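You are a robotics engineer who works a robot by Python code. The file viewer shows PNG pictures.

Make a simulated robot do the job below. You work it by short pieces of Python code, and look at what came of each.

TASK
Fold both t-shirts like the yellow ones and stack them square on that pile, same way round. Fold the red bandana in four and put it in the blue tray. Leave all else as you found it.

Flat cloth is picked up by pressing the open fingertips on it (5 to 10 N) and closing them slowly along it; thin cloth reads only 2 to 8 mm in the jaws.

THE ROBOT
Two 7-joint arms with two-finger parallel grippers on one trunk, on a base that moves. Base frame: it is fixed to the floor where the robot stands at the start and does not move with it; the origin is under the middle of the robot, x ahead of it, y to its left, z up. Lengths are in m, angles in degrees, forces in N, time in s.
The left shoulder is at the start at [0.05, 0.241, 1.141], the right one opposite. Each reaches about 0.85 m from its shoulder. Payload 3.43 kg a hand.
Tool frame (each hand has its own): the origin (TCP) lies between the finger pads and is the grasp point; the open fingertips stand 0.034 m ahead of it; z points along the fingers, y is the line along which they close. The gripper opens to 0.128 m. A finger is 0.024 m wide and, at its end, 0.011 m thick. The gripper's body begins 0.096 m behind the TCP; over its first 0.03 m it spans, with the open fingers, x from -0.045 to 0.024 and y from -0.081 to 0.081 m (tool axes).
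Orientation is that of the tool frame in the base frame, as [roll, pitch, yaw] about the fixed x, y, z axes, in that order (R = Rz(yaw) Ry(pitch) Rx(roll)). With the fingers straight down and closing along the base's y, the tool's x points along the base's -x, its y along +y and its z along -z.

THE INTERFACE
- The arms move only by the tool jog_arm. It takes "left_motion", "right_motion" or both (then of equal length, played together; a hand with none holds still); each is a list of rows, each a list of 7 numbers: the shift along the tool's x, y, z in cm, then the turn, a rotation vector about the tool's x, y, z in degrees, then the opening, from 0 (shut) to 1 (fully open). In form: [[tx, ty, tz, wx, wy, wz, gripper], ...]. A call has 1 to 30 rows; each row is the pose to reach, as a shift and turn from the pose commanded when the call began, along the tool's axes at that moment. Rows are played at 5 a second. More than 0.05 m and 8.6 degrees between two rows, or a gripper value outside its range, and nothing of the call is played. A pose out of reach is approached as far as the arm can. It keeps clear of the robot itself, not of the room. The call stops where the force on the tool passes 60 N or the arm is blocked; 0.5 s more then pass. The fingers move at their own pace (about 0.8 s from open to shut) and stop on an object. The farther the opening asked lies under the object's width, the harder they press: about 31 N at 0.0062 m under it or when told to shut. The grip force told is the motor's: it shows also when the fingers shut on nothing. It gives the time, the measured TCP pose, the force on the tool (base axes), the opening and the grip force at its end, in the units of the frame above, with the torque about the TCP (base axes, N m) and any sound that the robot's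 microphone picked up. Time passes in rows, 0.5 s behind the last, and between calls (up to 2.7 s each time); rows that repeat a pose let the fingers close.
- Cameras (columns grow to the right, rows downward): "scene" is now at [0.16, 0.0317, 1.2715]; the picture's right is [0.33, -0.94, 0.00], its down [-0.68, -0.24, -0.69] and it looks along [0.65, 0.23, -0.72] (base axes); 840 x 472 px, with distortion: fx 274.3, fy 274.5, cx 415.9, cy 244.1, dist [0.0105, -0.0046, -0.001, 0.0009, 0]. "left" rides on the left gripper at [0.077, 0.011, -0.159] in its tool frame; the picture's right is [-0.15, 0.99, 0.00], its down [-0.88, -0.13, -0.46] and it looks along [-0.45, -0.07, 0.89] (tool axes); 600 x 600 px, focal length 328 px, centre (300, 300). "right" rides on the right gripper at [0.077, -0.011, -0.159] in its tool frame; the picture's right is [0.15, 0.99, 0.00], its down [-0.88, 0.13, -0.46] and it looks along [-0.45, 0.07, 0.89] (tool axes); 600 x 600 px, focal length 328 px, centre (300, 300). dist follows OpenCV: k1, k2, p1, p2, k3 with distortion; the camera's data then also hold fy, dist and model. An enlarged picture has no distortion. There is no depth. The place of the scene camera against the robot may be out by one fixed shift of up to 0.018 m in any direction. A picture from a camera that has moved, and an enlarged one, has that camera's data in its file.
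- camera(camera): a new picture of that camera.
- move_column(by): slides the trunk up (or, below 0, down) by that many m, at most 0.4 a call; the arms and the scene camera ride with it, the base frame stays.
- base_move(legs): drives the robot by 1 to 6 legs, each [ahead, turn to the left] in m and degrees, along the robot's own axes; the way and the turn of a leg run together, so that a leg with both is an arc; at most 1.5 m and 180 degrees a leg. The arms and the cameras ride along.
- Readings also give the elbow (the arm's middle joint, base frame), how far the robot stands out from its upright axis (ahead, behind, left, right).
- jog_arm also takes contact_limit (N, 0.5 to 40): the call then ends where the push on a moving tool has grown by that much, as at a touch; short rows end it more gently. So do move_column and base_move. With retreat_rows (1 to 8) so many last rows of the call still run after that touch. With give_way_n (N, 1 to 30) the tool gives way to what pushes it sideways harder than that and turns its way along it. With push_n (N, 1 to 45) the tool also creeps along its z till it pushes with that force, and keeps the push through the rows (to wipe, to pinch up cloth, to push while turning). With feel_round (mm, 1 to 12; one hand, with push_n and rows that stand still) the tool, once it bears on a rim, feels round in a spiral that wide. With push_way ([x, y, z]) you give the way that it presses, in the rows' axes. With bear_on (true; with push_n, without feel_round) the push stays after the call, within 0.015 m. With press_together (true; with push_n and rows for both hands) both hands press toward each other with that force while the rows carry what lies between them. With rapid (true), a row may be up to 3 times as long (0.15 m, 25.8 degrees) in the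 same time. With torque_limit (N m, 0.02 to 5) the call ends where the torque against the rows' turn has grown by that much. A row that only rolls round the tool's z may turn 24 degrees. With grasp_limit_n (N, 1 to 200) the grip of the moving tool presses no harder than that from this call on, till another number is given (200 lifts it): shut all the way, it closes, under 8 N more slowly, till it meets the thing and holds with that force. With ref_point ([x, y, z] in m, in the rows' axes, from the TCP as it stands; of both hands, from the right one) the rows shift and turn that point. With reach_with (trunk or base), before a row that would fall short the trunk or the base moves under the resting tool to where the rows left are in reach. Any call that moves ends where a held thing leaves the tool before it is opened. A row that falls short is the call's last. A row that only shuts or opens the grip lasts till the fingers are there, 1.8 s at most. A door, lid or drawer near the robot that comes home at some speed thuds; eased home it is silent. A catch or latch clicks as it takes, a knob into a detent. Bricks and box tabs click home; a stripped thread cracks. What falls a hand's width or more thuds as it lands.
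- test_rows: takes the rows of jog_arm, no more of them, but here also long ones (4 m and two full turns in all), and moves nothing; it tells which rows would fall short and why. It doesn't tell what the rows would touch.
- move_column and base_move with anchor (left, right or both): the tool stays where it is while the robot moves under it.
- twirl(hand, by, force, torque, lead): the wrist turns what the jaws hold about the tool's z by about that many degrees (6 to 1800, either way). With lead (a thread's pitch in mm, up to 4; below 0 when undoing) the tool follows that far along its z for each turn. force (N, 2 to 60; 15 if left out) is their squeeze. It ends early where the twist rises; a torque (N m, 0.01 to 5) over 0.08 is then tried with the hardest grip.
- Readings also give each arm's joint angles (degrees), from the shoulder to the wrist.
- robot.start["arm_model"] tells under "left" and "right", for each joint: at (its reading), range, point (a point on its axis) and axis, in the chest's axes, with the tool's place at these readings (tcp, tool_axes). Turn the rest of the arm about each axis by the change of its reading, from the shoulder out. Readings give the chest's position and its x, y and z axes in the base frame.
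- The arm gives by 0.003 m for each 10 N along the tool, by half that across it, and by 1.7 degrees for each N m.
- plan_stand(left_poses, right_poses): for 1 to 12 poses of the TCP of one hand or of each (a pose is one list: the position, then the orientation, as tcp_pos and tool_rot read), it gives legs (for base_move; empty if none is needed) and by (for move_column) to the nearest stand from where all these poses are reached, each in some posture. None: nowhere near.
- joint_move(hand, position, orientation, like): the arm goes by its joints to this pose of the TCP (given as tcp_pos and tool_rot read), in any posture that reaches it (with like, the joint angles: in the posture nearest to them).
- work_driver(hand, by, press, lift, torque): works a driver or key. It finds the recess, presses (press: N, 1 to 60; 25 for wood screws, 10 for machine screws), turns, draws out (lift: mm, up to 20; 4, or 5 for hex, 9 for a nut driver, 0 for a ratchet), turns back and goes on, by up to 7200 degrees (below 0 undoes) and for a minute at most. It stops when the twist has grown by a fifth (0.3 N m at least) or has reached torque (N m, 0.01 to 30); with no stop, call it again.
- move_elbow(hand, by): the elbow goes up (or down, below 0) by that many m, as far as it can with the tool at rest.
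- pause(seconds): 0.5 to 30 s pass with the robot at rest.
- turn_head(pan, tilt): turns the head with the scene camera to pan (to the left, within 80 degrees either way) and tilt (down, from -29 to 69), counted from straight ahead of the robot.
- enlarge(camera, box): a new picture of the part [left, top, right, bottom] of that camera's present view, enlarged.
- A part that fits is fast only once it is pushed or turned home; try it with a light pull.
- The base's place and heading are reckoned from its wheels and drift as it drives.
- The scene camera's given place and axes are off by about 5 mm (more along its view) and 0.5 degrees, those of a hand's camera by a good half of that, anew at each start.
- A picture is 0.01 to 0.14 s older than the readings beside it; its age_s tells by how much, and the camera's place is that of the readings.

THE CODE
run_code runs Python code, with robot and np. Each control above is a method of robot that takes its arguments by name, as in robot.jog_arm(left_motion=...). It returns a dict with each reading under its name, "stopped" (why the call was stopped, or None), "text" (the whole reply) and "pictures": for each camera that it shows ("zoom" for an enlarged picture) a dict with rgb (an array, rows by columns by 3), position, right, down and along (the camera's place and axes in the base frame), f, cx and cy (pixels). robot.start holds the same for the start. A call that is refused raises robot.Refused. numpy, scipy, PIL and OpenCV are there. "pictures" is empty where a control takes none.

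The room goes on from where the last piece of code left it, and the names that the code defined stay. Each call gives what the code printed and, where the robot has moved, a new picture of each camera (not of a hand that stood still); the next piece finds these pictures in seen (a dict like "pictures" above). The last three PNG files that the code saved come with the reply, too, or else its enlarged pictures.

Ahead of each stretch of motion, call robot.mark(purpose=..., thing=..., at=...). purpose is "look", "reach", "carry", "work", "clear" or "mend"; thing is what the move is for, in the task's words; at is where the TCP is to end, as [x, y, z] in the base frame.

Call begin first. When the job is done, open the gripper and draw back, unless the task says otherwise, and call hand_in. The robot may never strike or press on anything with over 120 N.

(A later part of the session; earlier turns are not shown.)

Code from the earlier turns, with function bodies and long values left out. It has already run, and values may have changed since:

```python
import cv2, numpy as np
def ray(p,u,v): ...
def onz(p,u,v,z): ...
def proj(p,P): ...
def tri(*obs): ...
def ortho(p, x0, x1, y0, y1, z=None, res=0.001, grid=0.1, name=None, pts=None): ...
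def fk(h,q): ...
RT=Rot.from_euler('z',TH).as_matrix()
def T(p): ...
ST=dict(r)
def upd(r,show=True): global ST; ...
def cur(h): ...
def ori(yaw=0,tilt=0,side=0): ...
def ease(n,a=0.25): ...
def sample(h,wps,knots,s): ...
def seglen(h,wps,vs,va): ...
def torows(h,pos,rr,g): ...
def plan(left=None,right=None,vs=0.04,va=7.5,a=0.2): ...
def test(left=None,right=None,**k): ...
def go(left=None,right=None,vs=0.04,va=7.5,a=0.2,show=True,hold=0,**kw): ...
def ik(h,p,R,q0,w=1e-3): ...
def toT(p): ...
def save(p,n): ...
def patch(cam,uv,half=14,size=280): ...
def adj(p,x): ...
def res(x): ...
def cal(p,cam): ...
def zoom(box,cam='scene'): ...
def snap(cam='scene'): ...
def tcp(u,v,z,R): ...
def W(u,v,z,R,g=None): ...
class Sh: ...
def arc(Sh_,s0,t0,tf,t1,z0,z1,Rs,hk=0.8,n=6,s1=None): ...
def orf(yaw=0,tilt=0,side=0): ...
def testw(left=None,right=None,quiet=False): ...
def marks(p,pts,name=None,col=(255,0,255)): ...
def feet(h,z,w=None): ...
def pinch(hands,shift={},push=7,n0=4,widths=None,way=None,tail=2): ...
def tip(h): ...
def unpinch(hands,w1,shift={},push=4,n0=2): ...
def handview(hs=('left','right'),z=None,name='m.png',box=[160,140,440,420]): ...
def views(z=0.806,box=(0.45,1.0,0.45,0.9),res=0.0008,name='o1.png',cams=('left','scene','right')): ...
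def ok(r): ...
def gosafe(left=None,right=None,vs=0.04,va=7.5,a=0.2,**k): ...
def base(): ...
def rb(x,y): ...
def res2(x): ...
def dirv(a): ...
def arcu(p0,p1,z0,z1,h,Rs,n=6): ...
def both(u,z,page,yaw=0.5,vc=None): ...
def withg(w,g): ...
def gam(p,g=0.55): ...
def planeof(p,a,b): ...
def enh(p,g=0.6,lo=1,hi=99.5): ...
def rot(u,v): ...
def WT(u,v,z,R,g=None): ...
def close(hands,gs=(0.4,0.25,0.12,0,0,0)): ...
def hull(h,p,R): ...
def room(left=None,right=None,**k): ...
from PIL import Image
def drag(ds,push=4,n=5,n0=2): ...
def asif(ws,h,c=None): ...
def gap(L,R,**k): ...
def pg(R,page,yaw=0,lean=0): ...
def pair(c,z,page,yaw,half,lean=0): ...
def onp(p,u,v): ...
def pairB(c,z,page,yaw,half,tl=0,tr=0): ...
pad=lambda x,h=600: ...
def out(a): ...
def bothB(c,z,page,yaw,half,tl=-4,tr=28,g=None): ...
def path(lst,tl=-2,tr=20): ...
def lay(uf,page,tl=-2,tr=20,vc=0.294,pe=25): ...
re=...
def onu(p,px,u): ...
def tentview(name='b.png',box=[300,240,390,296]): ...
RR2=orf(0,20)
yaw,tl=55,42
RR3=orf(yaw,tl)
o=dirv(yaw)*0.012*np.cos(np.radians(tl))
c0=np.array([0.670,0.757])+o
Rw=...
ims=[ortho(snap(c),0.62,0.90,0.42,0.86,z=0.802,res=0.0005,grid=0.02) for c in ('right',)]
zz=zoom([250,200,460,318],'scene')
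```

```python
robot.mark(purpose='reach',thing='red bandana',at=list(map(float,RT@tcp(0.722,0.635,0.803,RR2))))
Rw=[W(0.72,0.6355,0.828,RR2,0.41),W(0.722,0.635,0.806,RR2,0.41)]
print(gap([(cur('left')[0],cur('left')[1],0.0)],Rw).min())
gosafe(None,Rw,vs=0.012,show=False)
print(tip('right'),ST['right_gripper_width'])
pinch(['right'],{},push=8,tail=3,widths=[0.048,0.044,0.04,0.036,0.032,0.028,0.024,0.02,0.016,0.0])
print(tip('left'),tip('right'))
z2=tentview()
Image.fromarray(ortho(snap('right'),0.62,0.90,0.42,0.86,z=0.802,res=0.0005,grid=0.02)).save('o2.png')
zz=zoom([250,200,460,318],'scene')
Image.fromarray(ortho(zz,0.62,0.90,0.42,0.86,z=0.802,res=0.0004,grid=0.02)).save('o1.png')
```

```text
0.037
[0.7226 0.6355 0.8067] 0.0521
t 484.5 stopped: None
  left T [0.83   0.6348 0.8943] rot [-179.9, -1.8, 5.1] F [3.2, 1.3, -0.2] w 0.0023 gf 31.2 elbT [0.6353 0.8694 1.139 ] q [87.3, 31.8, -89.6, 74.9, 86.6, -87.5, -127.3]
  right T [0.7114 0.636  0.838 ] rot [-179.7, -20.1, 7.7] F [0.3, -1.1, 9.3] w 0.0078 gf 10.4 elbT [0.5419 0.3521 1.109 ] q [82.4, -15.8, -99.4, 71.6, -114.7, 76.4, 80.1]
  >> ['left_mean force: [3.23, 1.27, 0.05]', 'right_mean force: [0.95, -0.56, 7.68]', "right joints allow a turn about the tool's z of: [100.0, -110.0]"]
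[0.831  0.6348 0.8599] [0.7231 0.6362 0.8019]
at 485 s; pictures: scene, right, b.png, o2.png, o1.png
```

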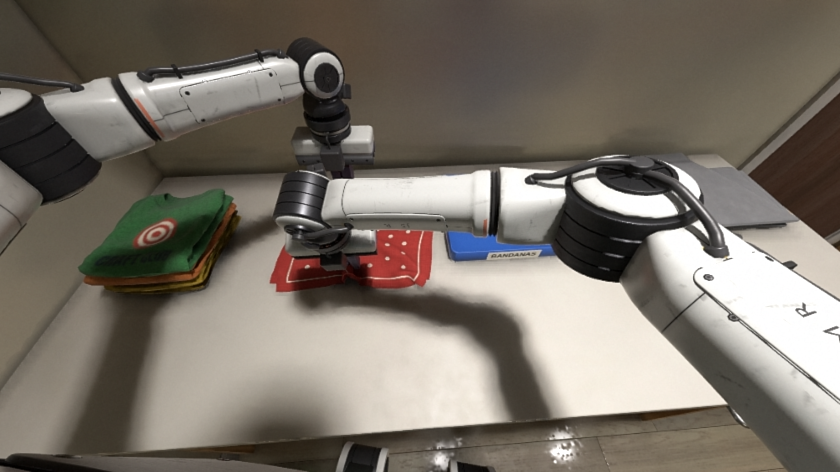

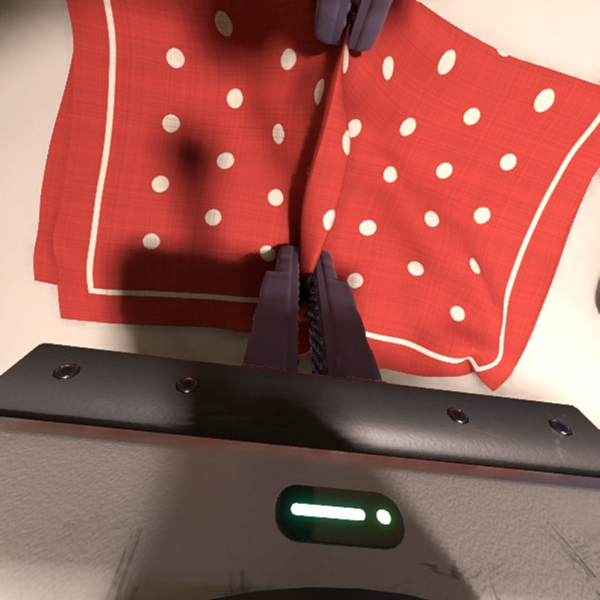

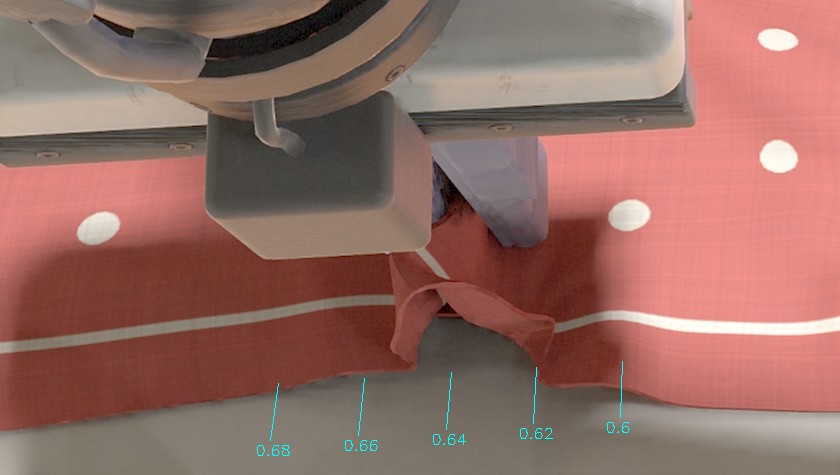

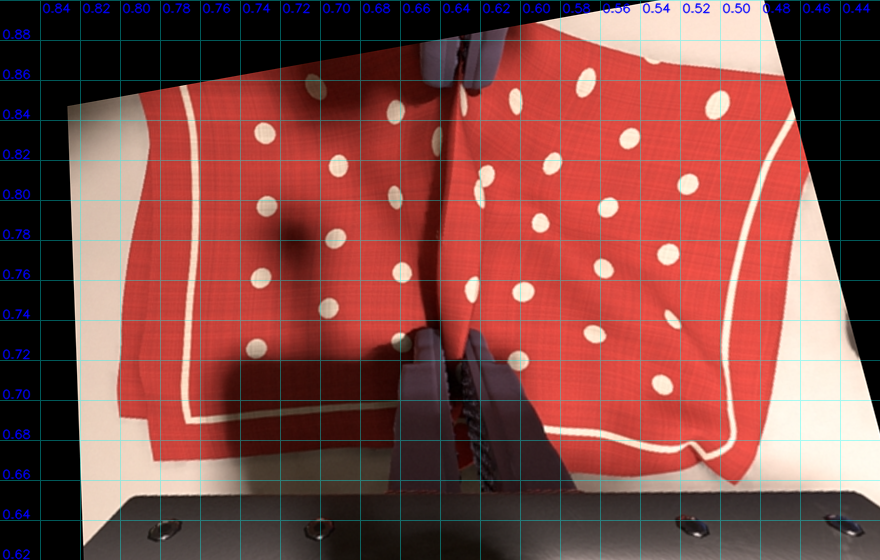

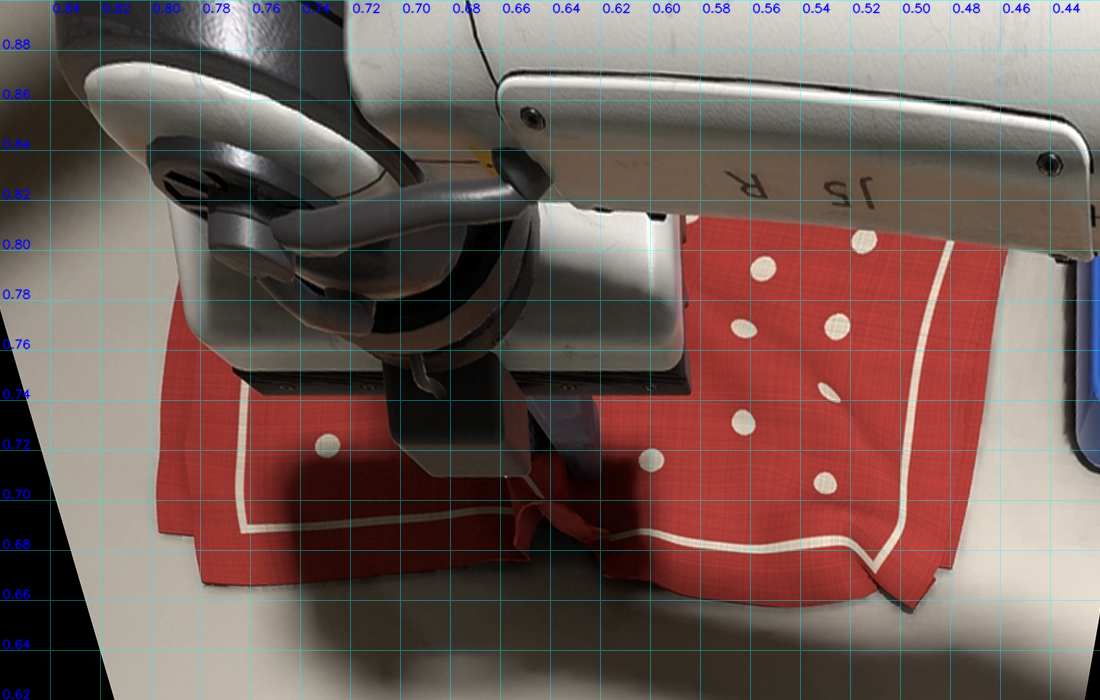

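```python
half=0.057;DL=0.025
def path2(lst,tl=-2,tr=20,g=0.0,dl=None):
    dl=DL if dl is None else dl
    L=[];R=[]
    for (u,v,z,page,yaw) in lst:
        a,b=bothB((u,v),z,page,yaw,half,tl,tr,g)
        f=pg(ori(0,0),page,yaw)[:,2]
        L.append(a);R.append((b[0]+dl*f,b[1],g))
    return L,R
robot.mark(purpose='work',thing='red bandana',at=list(map(float,RT@np.array([0.83,0.635,0.94]))))
L,R=path2([(0.775,0.6355,0.865,0,-90),(0.772,0.6355,0.905,0,-90)])
print(gap(L,R).min())
gosafe(L,R,vs=0.012)
print(tip('left'),tip('right'))
z2=zoom([270,205,440,301],'scene');Image.fromarray(gam(z2,0.55)).save('b.png')
```

```text
0.039
t 486.6 stopped: None
  left T [0.8282 0.6358 0.9395] rot [-180.0, -2.0, 7.7] F [2.5, 1.0, -0.2] w 0.0023 gf 30.7 elbT [0.6345 0.8715 1.157 ] q [91.0, 32.3, -87.1, 76.0, 88.4, -92.4, -124.1]
  right T [0.7028 0.6349 0.9113] rot [179.6, -20.0, 7.3] F [0.3, 1.1, -2.6] w 0.004 gf 31.4 elbT [0.5461 0.3455 1.148 ] q [89.6, -14.8, -93.0, 76.2, -109.5, 83.9, 80.8]
  >> ["left joints allow a turn about the tool's z of: [40.0, -290.0]", "right joints allow a turn about the tool's z of: [100.0, -250.0]"]
[0.8294 0.6358 0.9051] [0.7144 0.6346 0.8752]
at 487 s; pictures: scene, right, left, b.png
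```

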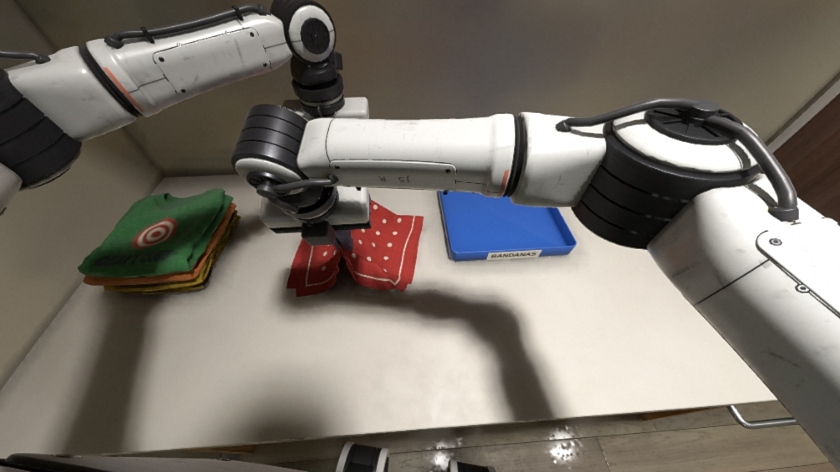

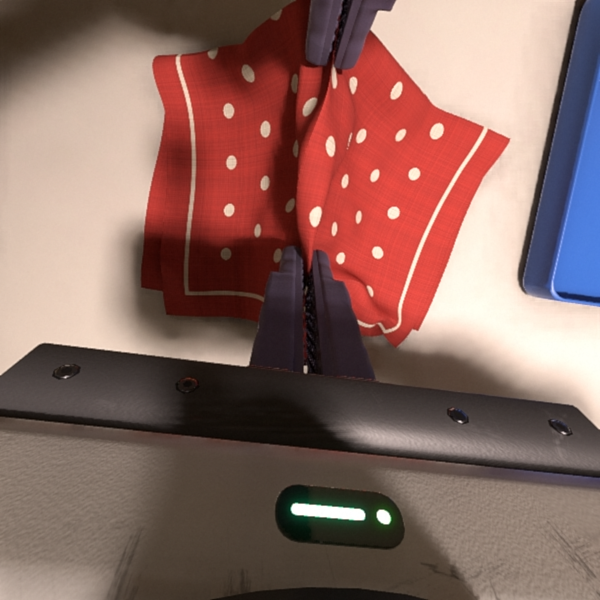

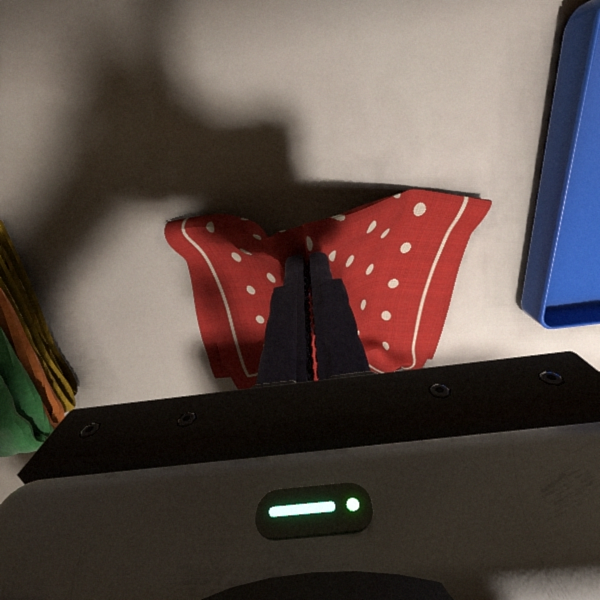

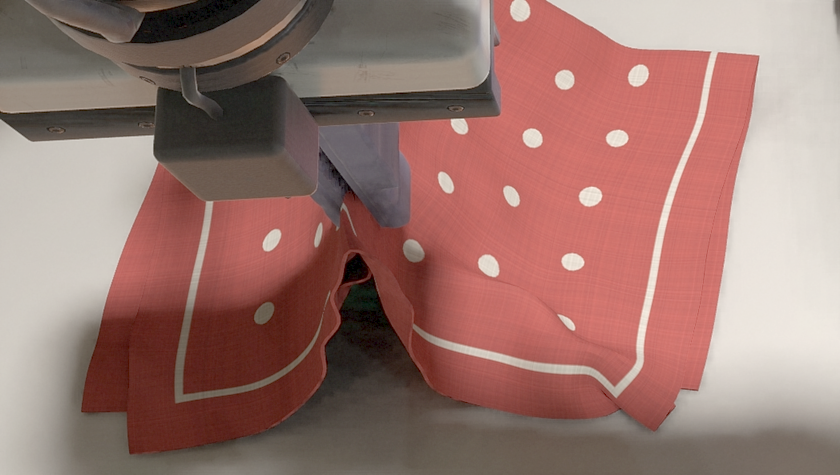

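```python
def rep(r): return ok(r) or [(l[:5],re.findall(r'short: (rows? [\d, a-z]+)\(',l),re.findall(r'\((row \d+: [^;]+); short by ([\d.]+)',l)[:1]) for l in r['text'].split('\n') if 'short' in l]
A=[(0.765,0.634,0.96,0,-90),(0.75,0.62,1.025,6,-80),(0.745,0.58,1.052,16,-55),(0.765,0.50,1.055,28,-22),(0.80,0.425,1.055,38,8)]
LA,RA=path2(A)
test(LA,RA);room(LA,RA);print(gap(LA,RA).min())
def lay2(uf,page,tl,tr,vc=0.30,pe=45):
    return path2([(0.775,0.341,1.055,38,0),(uf-0.08,vc,1.055,page-5,0),(uf,vc,1.03,page,0),(uf-0.02,vc,0.99,page,0),(0.9,vc,0.94,page,0),(0.83,vc,0.875,(page+pe)/2,0),(0.77,vc,0.835,pe,0)],tl,tr)
for hd in (-17,-20):
  for page in (50,58,65):
    for uf in (0.95,0.98):
      L,R=lay2(uf,page,-2,20)
      print(hd,page,uf,rep(testw(LA+asif(L,hd),RA+asif(R,hd),quiet=True)))
```

```text
18 rows: every row is in reach
left shelf gap 0.021 max v 0.747 max u 0.927 min z 0.915 min z over pile None
right shelf gap 0.086 max v 0.717 max u 0.851 min z 0.887 min z over pile None
0.037
-17 50 0.95 True
-17 50 0.98 True
-17 58 0.95 True
-17 58 0.98 True
-17 65 0.95 True
-17 65 0.98 True
-20 50 0.95 True
-20 50 0.98 [('right', ['row 8 '], [('row 8: the arm is stretched', '0.018')])]
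-20 58 0.95 True
-20 58 0.98 True
-20 65 0.95 True
-20 65 0.98 True
at 487 s; pictures: scene
```

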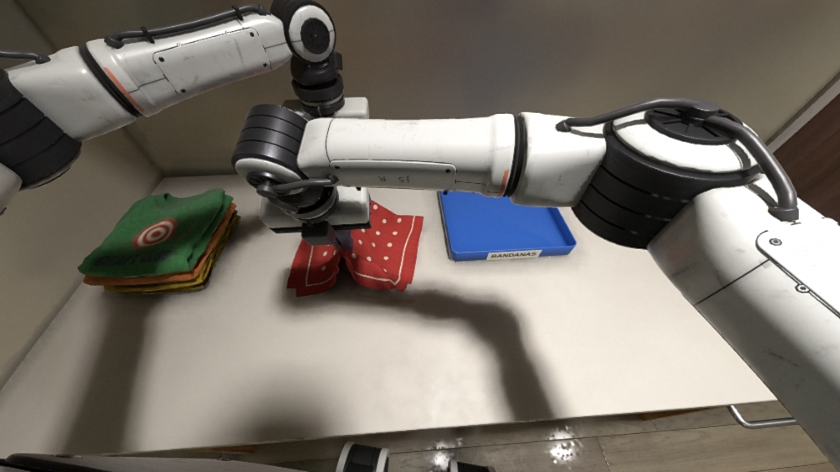

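```python
A=[(0.76,0.634,0.96,2,-90),(0.735,0.62,1.025,10,-80),(0.73,0.58,1.052,21,-55),(0.755,0.50,1.055,32,-22),(0.79,0.41,1.055,42,3)]
LA,RA=path2(A)
test(LA,RA);room(LA,RA);print(gap(LA,RA).min())
for hd in (-11.8,-15,-18):
  for page in (50,58,65):
    for uf in (0.95,0.98,1.0):
      L,R=lay2(uf,page,-2,20,vc=0.305)
      print(hd,page,uf,rep(testw(LA+asif(L,hd),RA+asif(R,hd),quiet=True)))
```

```text
18 rows: every row is in reach
left shelf gap 0.026 max v 0.763 max u 0.927 min z 0.915 min z over pile None
right shelf gap 0.125 max v 0.721 max u 0.835 min z 0.886 min z over pile None
0.035
-11.8 50 0.95 True
-11.8 50 0.98 [('left ', ['row 8, 9 '], [("row 8: the arm would meet the robot's body", '0.041')])]
-11.8 50 1.0 [('left ', ['row 8, 9 '], [("row 8: the arm would meet the robot's body", '0.072')])]
-11.8 58 0.95 True
-11.8 58 0.98 [('left ', ['row 8 '], [("row 8: the arm would meet the robot's body", '0.004')])]
-11.8 58 1.0 [('left ', ['row 8, 9 '], [("row 8: the arm would meet the robot's body", '0.03')])]
-11.8 65 0.95 True
-11.8 65 0.98 True
-11.8 65 1.0 [('left ', ['row 8 '], [("row 8: the arm would meet the robot's body", '0.01')])]
-15 50 0.95 True
-15 50 0.98 True
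-15 50 1.0 [('left ', ['row 8 '], [("row 8: the arm would meet the robot's body", '0.021')]), ('right', ['row 8 '], [('row 8: the arm is stretched', '0.013')])]
-15 58 0.95 True
-15 58 0.98 True
-15 58 1.0 True
-15 65 0.95 True
-15 65 0.98 True
-15 65 1.0 True
-18 50 0.95 True
-18 50 0.98 [('right', ['row 8 '], [('row 8: the arm is stretched', '0.005')])]
-18 50 1.0 [('right', ['row 8, 9 '], [('row 8: the arm is stretched', '0.03')])]
-18 58 0.95 True
-18 58 0.98 True
-18 58 1.0 [('right', ['row 8 '], [('row 8: the arm is stretched', '0.005')])]
-18 65 0.95 True
-18 65 0.98 True
-18 65 1.0 True
at 487 s; pictures: scene
```

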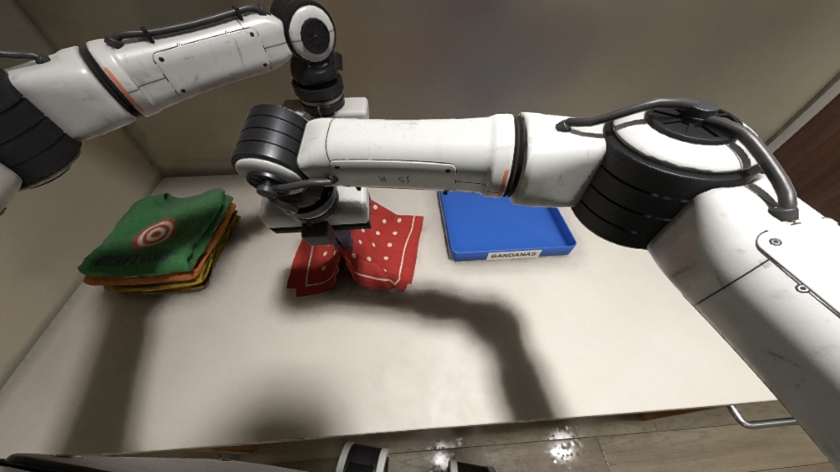

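```python
A=[(0.76,0.634,0.955,2,-90),(0.735,0.627,1.003,10,-83),(0.715,0.60,1.035,22,-58),(0.74,0.52,1.058,34,-26),(0.79,0.40,1.06,45,-4),(0.84,0.325,1.06,50,0)]
LA,RA=path2(A)
room(LA,RA);print(gap(LA,RA).min())
robot.mark(purpose='carry',thing='red bandana',at=list(map(float,RT@LA[-1][0])))
gosafe(LA,RA,vs=0.02,va=4.5)
s=snap('scene');z2=zoom([380,90,640,290],'scene');Image.fromarray(gam(z2,0.65)).save('b.png')
```

```text
left shelf gap 0.047 max v 0.788 max u 0.927 min z 0.915 min z over pile None
right shelf gap 0.122 max v 0.723 max u 0.882 min z 0.887 min z over pile None
0.034
t 494.5 stopped: None
  left T [0.815  0.3813 1.0811] rot [130.0, -1.4, 98.8] F [1.9, -0.4, 0.8] w 0.0023 gf 31.3 elbT [0.6189 0.6739 1.223 ] q [103.5, -5.2, -91.7, 73.7, 53.7, -93.2, -0.4]
  right T [0.8351 0.2563 1.0671] rot [127.7, -12.9, 113.2] F [0.6, 1.7, -1.3] w 0.0038 gf 30.7 elbT [0.397  0.0442 1.165 ] q [93.0, 50.7, -84.2, 92.2, -92.4, 44.8, -68.1]
  >> ["left joints allow a turn about the tool's z of: [180.0, -200.0]", "right joints allow a turn about the tool's z of: [240.0, -100.0]"]
at 495 s; pictures: scene, right, left, b.png
```

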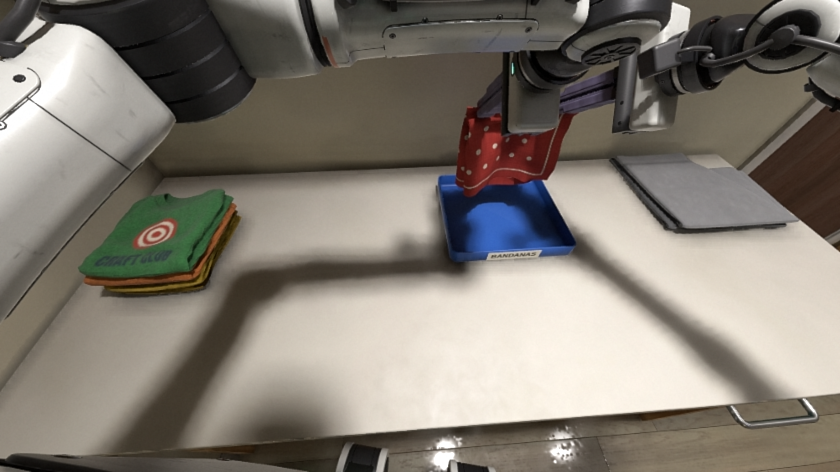

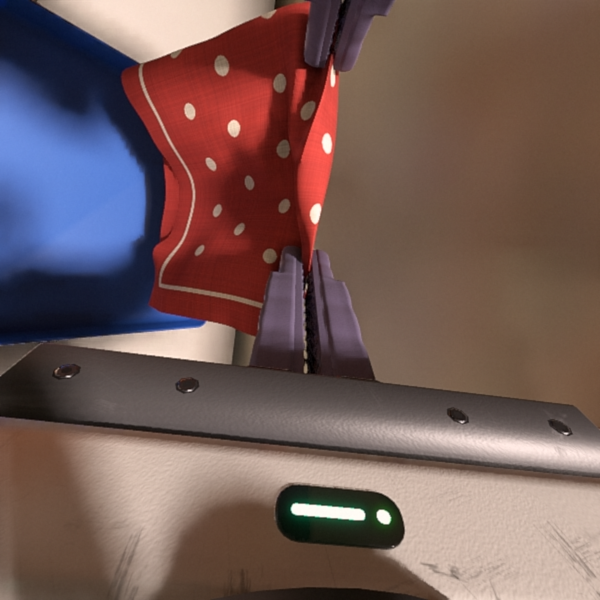

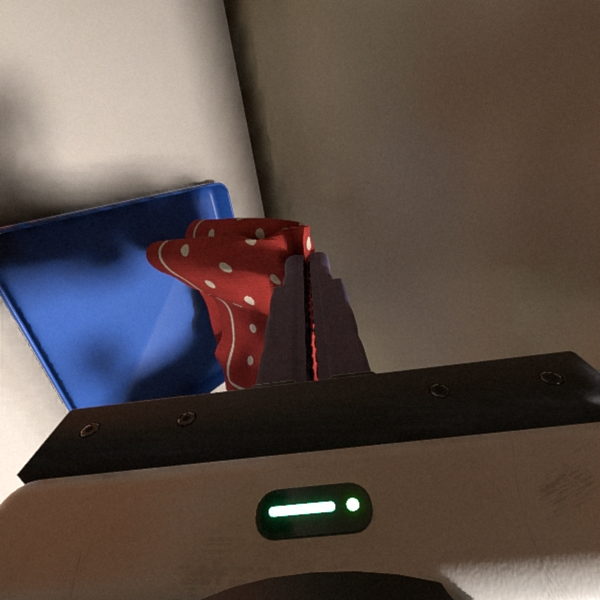

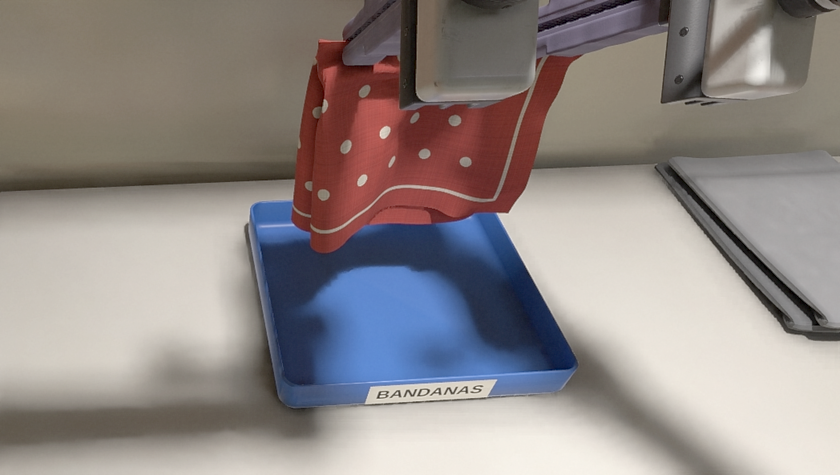

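```python
zs=zoom([440,90,600,210],'scene');zr=zoom([100,0,440,340],'right');zl=zoom([120,180,360,420],'left')
Image.fromarray(gam(zs,0.6)).save('a.png');Image.fromarray(np.hstack([gam(zr,0.65),gam(zl,0.55)])).save('b.png')
zt=zoom([420,160,600,275],'scene')
Image.fromarray(ortho(zt,0.68,1.03,0.10,0.48,z=0.835,res=0.0005,grid=0.02)).save('o1.png')
print(zs['rgb'].shape,tip('left'),tip('right'))
```

```text
(475, 840, 3) [0.841  0.3825 1.059 ] [0.8597 0.2681 1.0442]
at 495 s; pictures: a.png, b.png, o1.png
```

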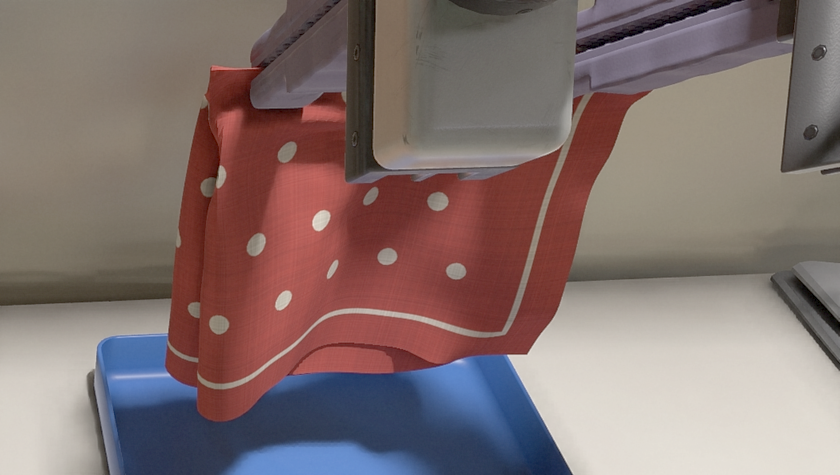

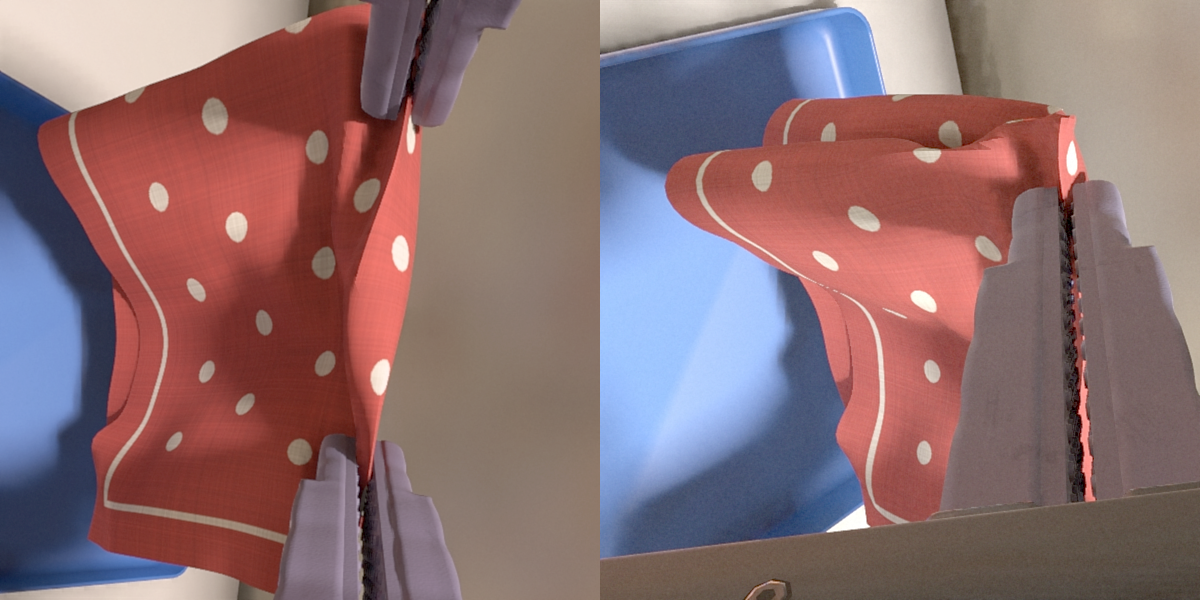

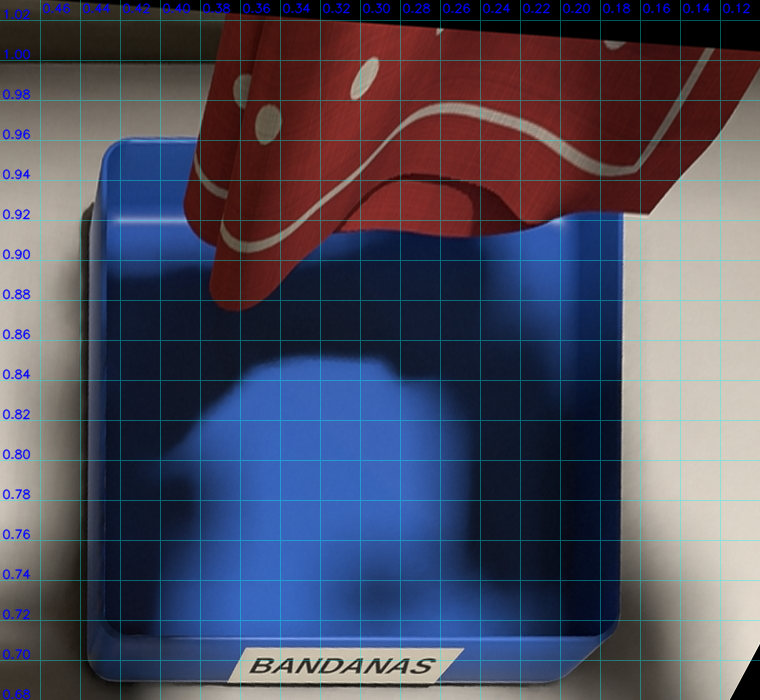

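```python
f=lambda o:(np.round(o[0],3),np.round(o[1],4))
print('near-half right line corner',f(tri((zs,504,335),(zr,106,503))))
print('near-half right corner',f(tri((zs,527,353),(zr,89,540))))
print('near-half dot by fold',f(tri((zs,218,324),(zl,162,177),(zr,135,95))))
print('near-half fold corner',f(tri((zs,215,421),(zl,67,182),(zr,39,135))))
print('far-half dot by fold',f(tri((zs,194,310),(zl,228,133))))
print('far-half fold corner',f(tri((zs,170,375),(zl,165,130))))
print('apex',f(tri((zs,212,67),(zl,470,118))))
print('mid hem',f(tri((zs,345,311),(zr,163,320))))
ps={c:snap(c) for c in ('left','right')};ps['scene']=zt
rows=[]
for z in (0.825,0.835):
    rows.append(np.hstack([ortho(ps[c],0.68,1.03,0.10,0.48,z=z,res=0.0008,grid=0.02) for c in ('left','scene','right')]))
Image.fromarray(np.vstack(rows)).save('o1.png')
```

```text
near-half right line corner (array([0.839, 0.235, 0.921]), array([0.003, 0.003]))
near-half right corner (array([0.842, 0.215, 0.904]), array([0.0024, 0.0024]))
near-half dot by fold (array([0.821, 0.395, 0.949]), array([0.0021, 0.0009, 0.0013]))
near-half fold corner (array([0.815, 0.389, 0.891]), array([0.0024, 0.002 , 0.0006]))
far-half dot by fold (array([0.865, 0.395, 0.923]), array([0.0014, 0.0014]))
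far-half fold corner (array([0.865, 0.398, 0.88 ]), array([0.0027, 0.0027]))
apex (array([0.842, 0.41 , 1.063]), array([0.0016, 0.0016]))
mid hem (array([0.85 , 0.32 , 0.934]), array([0.0037, 0.0037]))
at 495 s; pictures: o1.png
```

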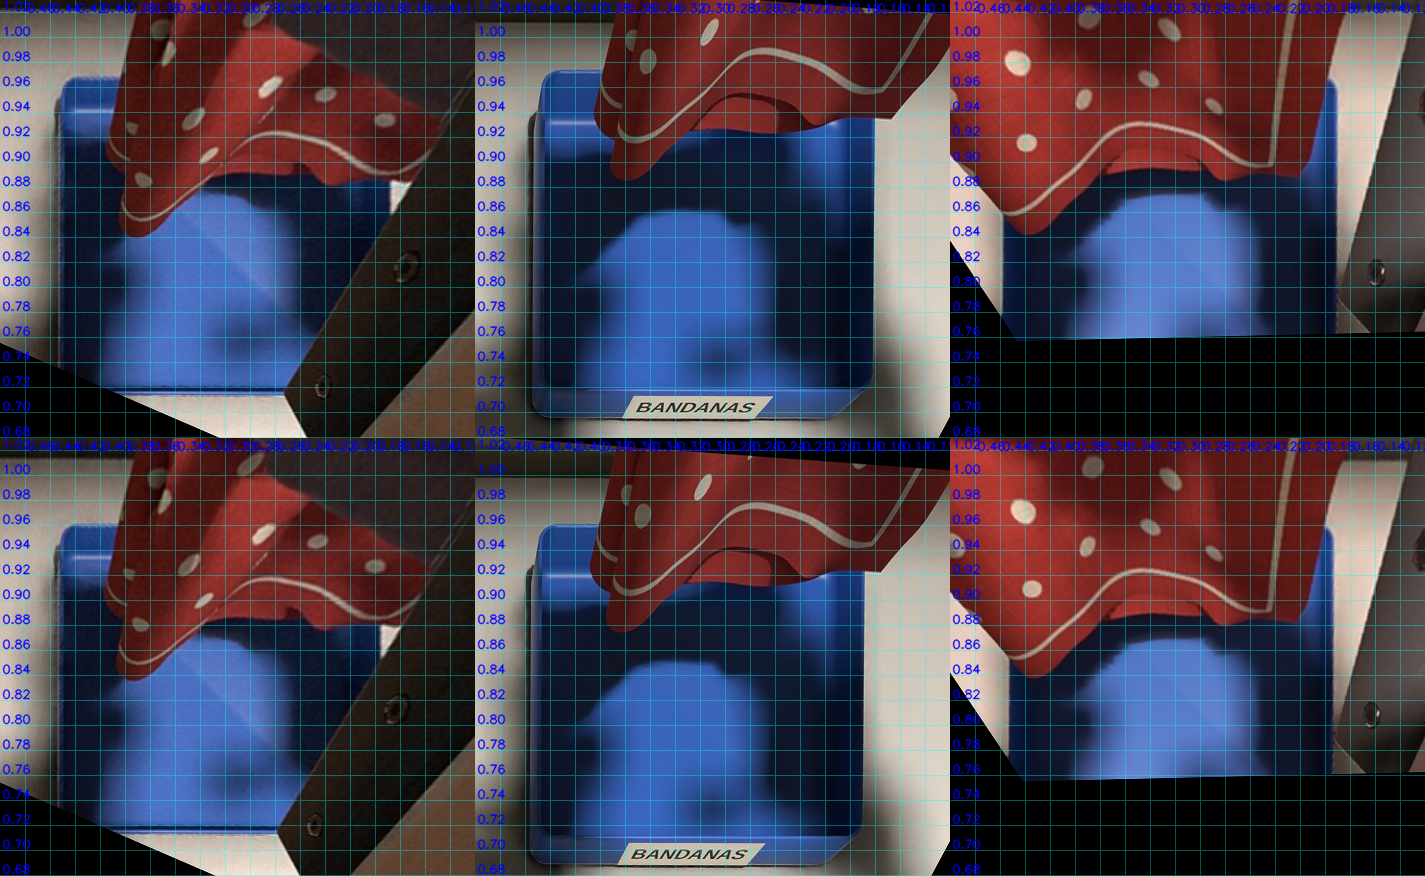

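```python
vc=0.317
def layp(uf,pm):
    return [(0.93,vc+0.003,1.058,pm-8,0),(uf-0.005,vc,1.035,pm,0),(uf,vc,0.995,pm,0),(0.975,vc,0.972,pm-2,0),(0.94,vc,0.945,pm-6,0),(0.90,vc,0.91,pm-12,0),(0.85,vc,0.874,48,0),(0.80,vc,0.85,42,0),(0.765,vc,0.842,38,0)]
for tl in (-2,5,10):
  for pm in (62,68,74):
    for uf in (0.985,0.995):
        L,R=path2(layp(uf,pm),tl,20)
        print(tl,pm,uf,rep(testw(L,R,quiet=True)))
L,R=path2(layp(0.995,68),5,20);room(L,R);print(gap(L,R).min())
```

```text
-2 62 0.985 True
-2 62 0.995 True
-2 68 0.985 True
-2 68 0.995 True
-2 74 0.985 True
-2 74 0.995 True
5 62 0.985 True
5 62 0.995 True
5 68 0.985 True
5 68 0.995 True
5 74 0.985 True
5 74 0.995 True
10 62 0.985 True
10 62 0.995 True
10 68 0.985 True
10 68 0.995 True
10 74 0.985 True
10 74 0.995 True
left shelf gap 0.116 max v 0.500 max u 1.007 min z 0.824 min z over pile None
right shelf gap 0.116 max v 0.306 max u 1.033 min z 0.804 min z over pile None
0.042
at 495 s; pictures: scene
```

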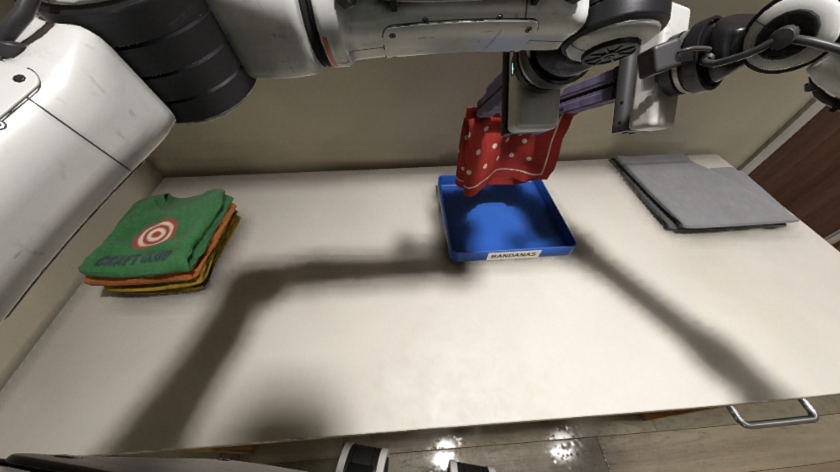

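```python
P=layp(0.995,62)
L,R=path2(P[:3],-2,20);room(L,R)
robot.mark(purpose='carry',thing='red bandana',at=list(map(float,RT@path2(P[-1:])[0][0][0])))
gosafe(L,R,vs=0.016,va=4.5)
print(tip('left'),tip('right'))
zs=zoom([420,100,600,230],'scene');Image.fromarray(gam(zs,0.6)).save('a.png')
```

```text
left shelf gap 0.103 max v 0.480 max u 1.009 min z 0.969 min z over pile None
right shelf gap 0.112 max v 0.305 max u 1.035 min z 0.957 min z over pile None
t 498.2 stopped: None
  left T [0.9651 0.3732 1.0115] rot [118.0, -1.1, 99.3] F [2.6, -1.7, 1.3] w 0.0023 gf 31.0 elbT [0.6019 0.6206 1.151 ] q [90.6, -15.8, -101.2, 35.4, 37.8, -65.2, -7.7]
  right T [0.9888 0.2486 0.9999] rot [116.6, -9.2, 115.2] F [1.8, 1.4, -1.4] w 0.0038 gf 31.7 elbT [0.4935 0.1426 1.102 ] q [79.1, 24.6, -73.9, 46.8, -80.4, 30.7, -107.5]
  >> ["left joints allow a turn about the tool's z of: [120.0, -190.0]", "right joints allow a turn about the tool's z of: [340.0, -60.0]"]
[0.9951 0.3745 0.9953] [1.017  0.2602 0.983 ]
at 498 s; pictures: scene, right, left, a.png
```

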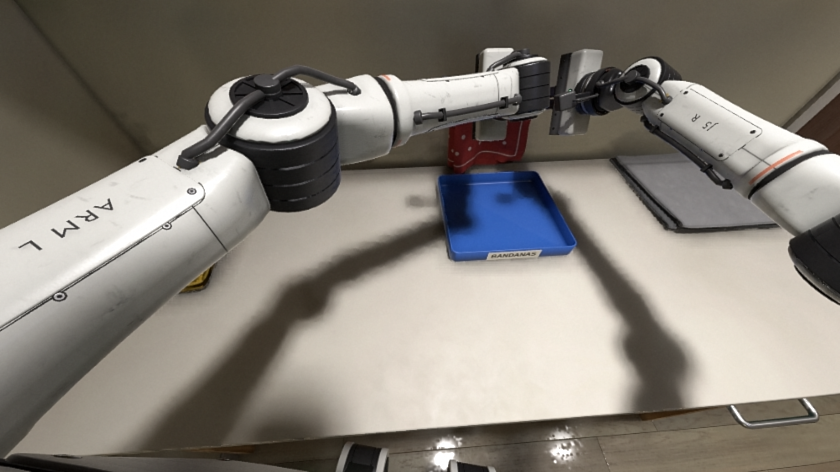

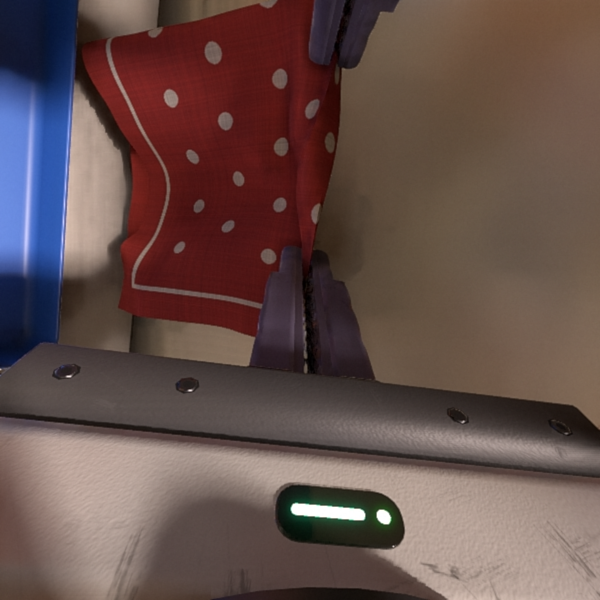

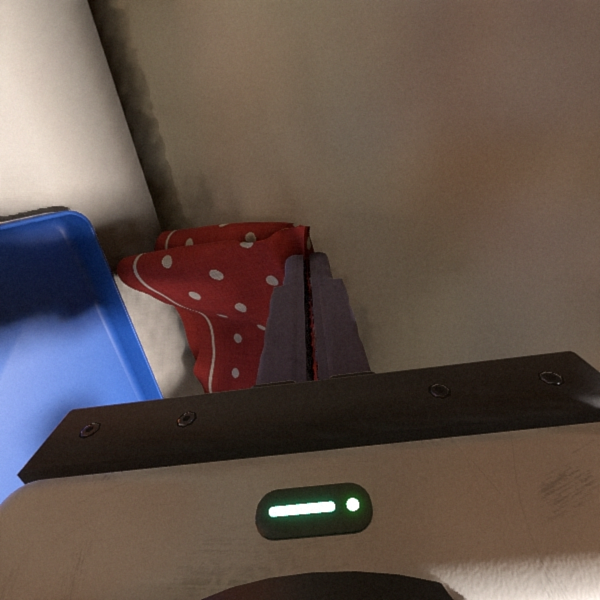

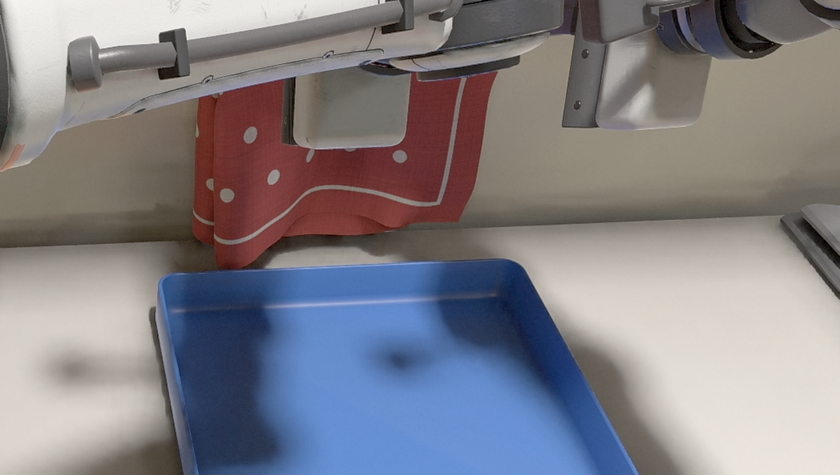

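```python
P2=P[3:7]+[(0.785,vc,0.847,40,0)]
L,R=path2(P2,-2,20)
gosafe(L,R,vs=0.016,va=4.5)
print(tip('left'),tip('right'))
zs=zoom([420,150,600,275],'scene');Image.fromarray(gam(zs,0.6)).save('a.png')
views(z=0.808,box=(0.68,1.03,0.12,0.48),res=0.0008,name='o1.png')
```

```text
t 503.1 stopped: None
  left T [0.7634 0.3719 0.8735] rot [140.3, -1.4, 99.0] F [1.4, 0.6, 0.1] w 0.0023 gf 30.6 elbT [0.6189 0.6578 1.115 ] q [83.9, -8.1, -101.0, 74.2, 47.5, -86.6, 11.5]
  right T [0.7803 0.2475 0.8555] rot [138.3, -15.3, 110.5] F [1.5, 2.6, -0.7] w 0.0038 gf 31.3 elbT [0.375 0.038 1.096] q [73.9, 53.7, -90.8, 94.3, -101.1, 33.2, -67.1]
  >> ["left joints allow a turn about the tool's z of: [190.0, -190.0]", "right joints allow a turn about the tool's z of: [240.0, -110.0]"]
[0.785  0.3731 0.8471] [0.8008 0.2591 0.8278]
at 504 s; pictures: scene, right, left, a.png, o1.png
```

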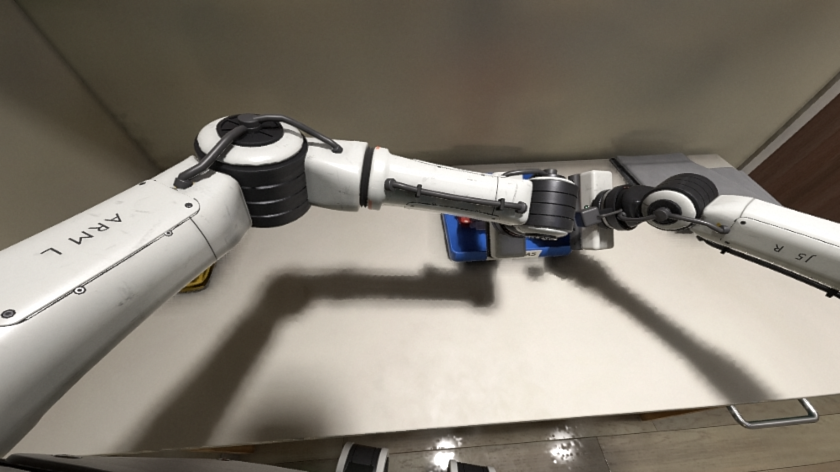

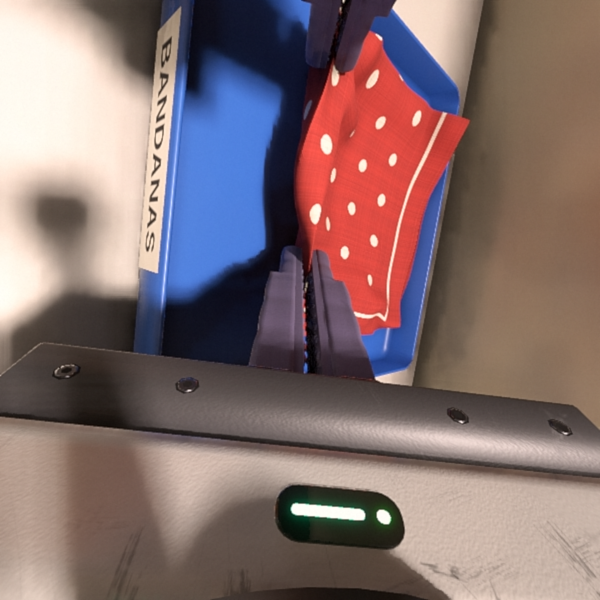

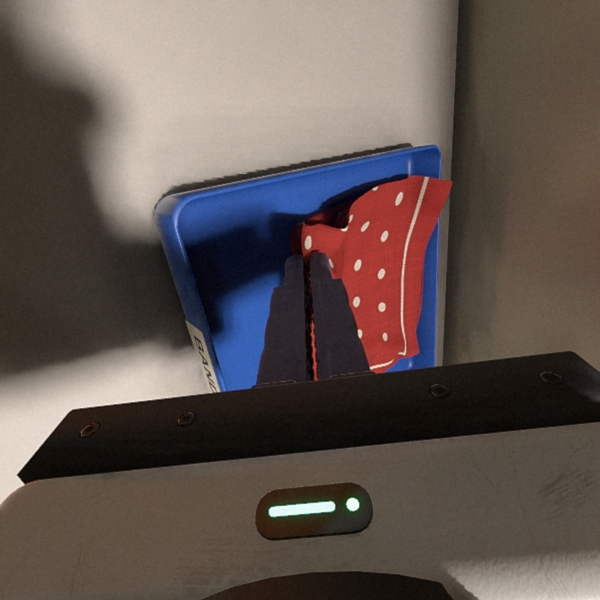

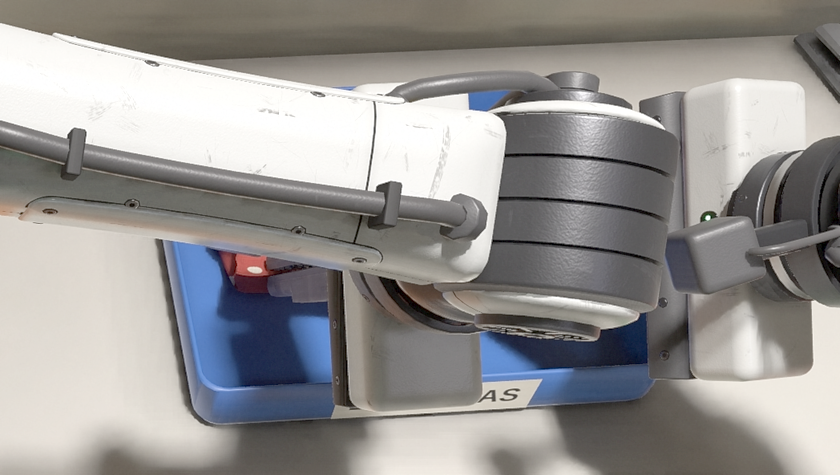

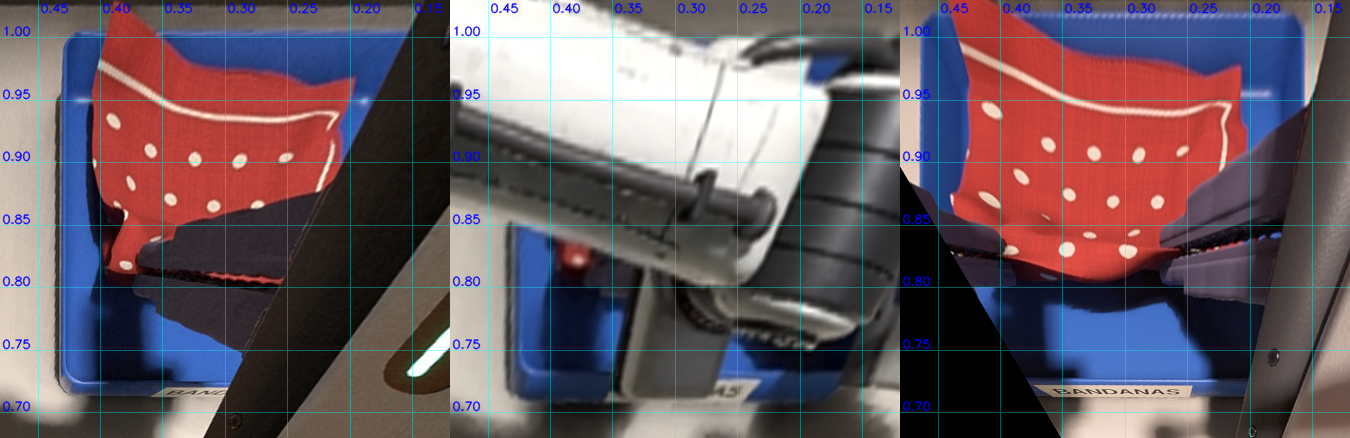

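```python
P3=[(0.765,vc,0.842,35,0),(0.747,vc,0.837,30,0)]
L,R=path2(P3,-2,20)
gosafe(L,R,vs=0.01,va=3)
print(tip('left'),tip('right'))
views(z=0.808,box=(0.68,1.03,0.12,0.48),res=0.0006,name='o1.png',cams=('left','right'))
```

```text
t 505.4 stopped: None
  left T [0.7294 0.3735 0.8666] rot [149.6, -1.6, 98.5] F [2.2, -0.1, -0.2] w 0.0023 gf 31.1 elbT [0.6215 0.6625 1.115 ] q [83.7, -7.2, -97.9, 76.0, 55.7, -87.7, 9.4]
  right T [0.744  0.2495 0.8498] rot [148.0, -16.9, 107.8] F [2.9, 1.3, 2.5] w 0.004 gf 30.8 elbT [0.3715 0.0344 1.107 ] q [77.1, 55.0, -92.7, 97.1, -95.5, 42.2, -66.1]
  >> ["left joints allow a turn about the tool's z of: [190.0, -190.0]", "right joints allow a turn about the tool's z of: [240.0, -100.0]"]
[0.7466 0.3746 0.837 ] [0.7602 0.2609 0.8187]
at 505 s; pictures: scene, right, left, o1.png
```

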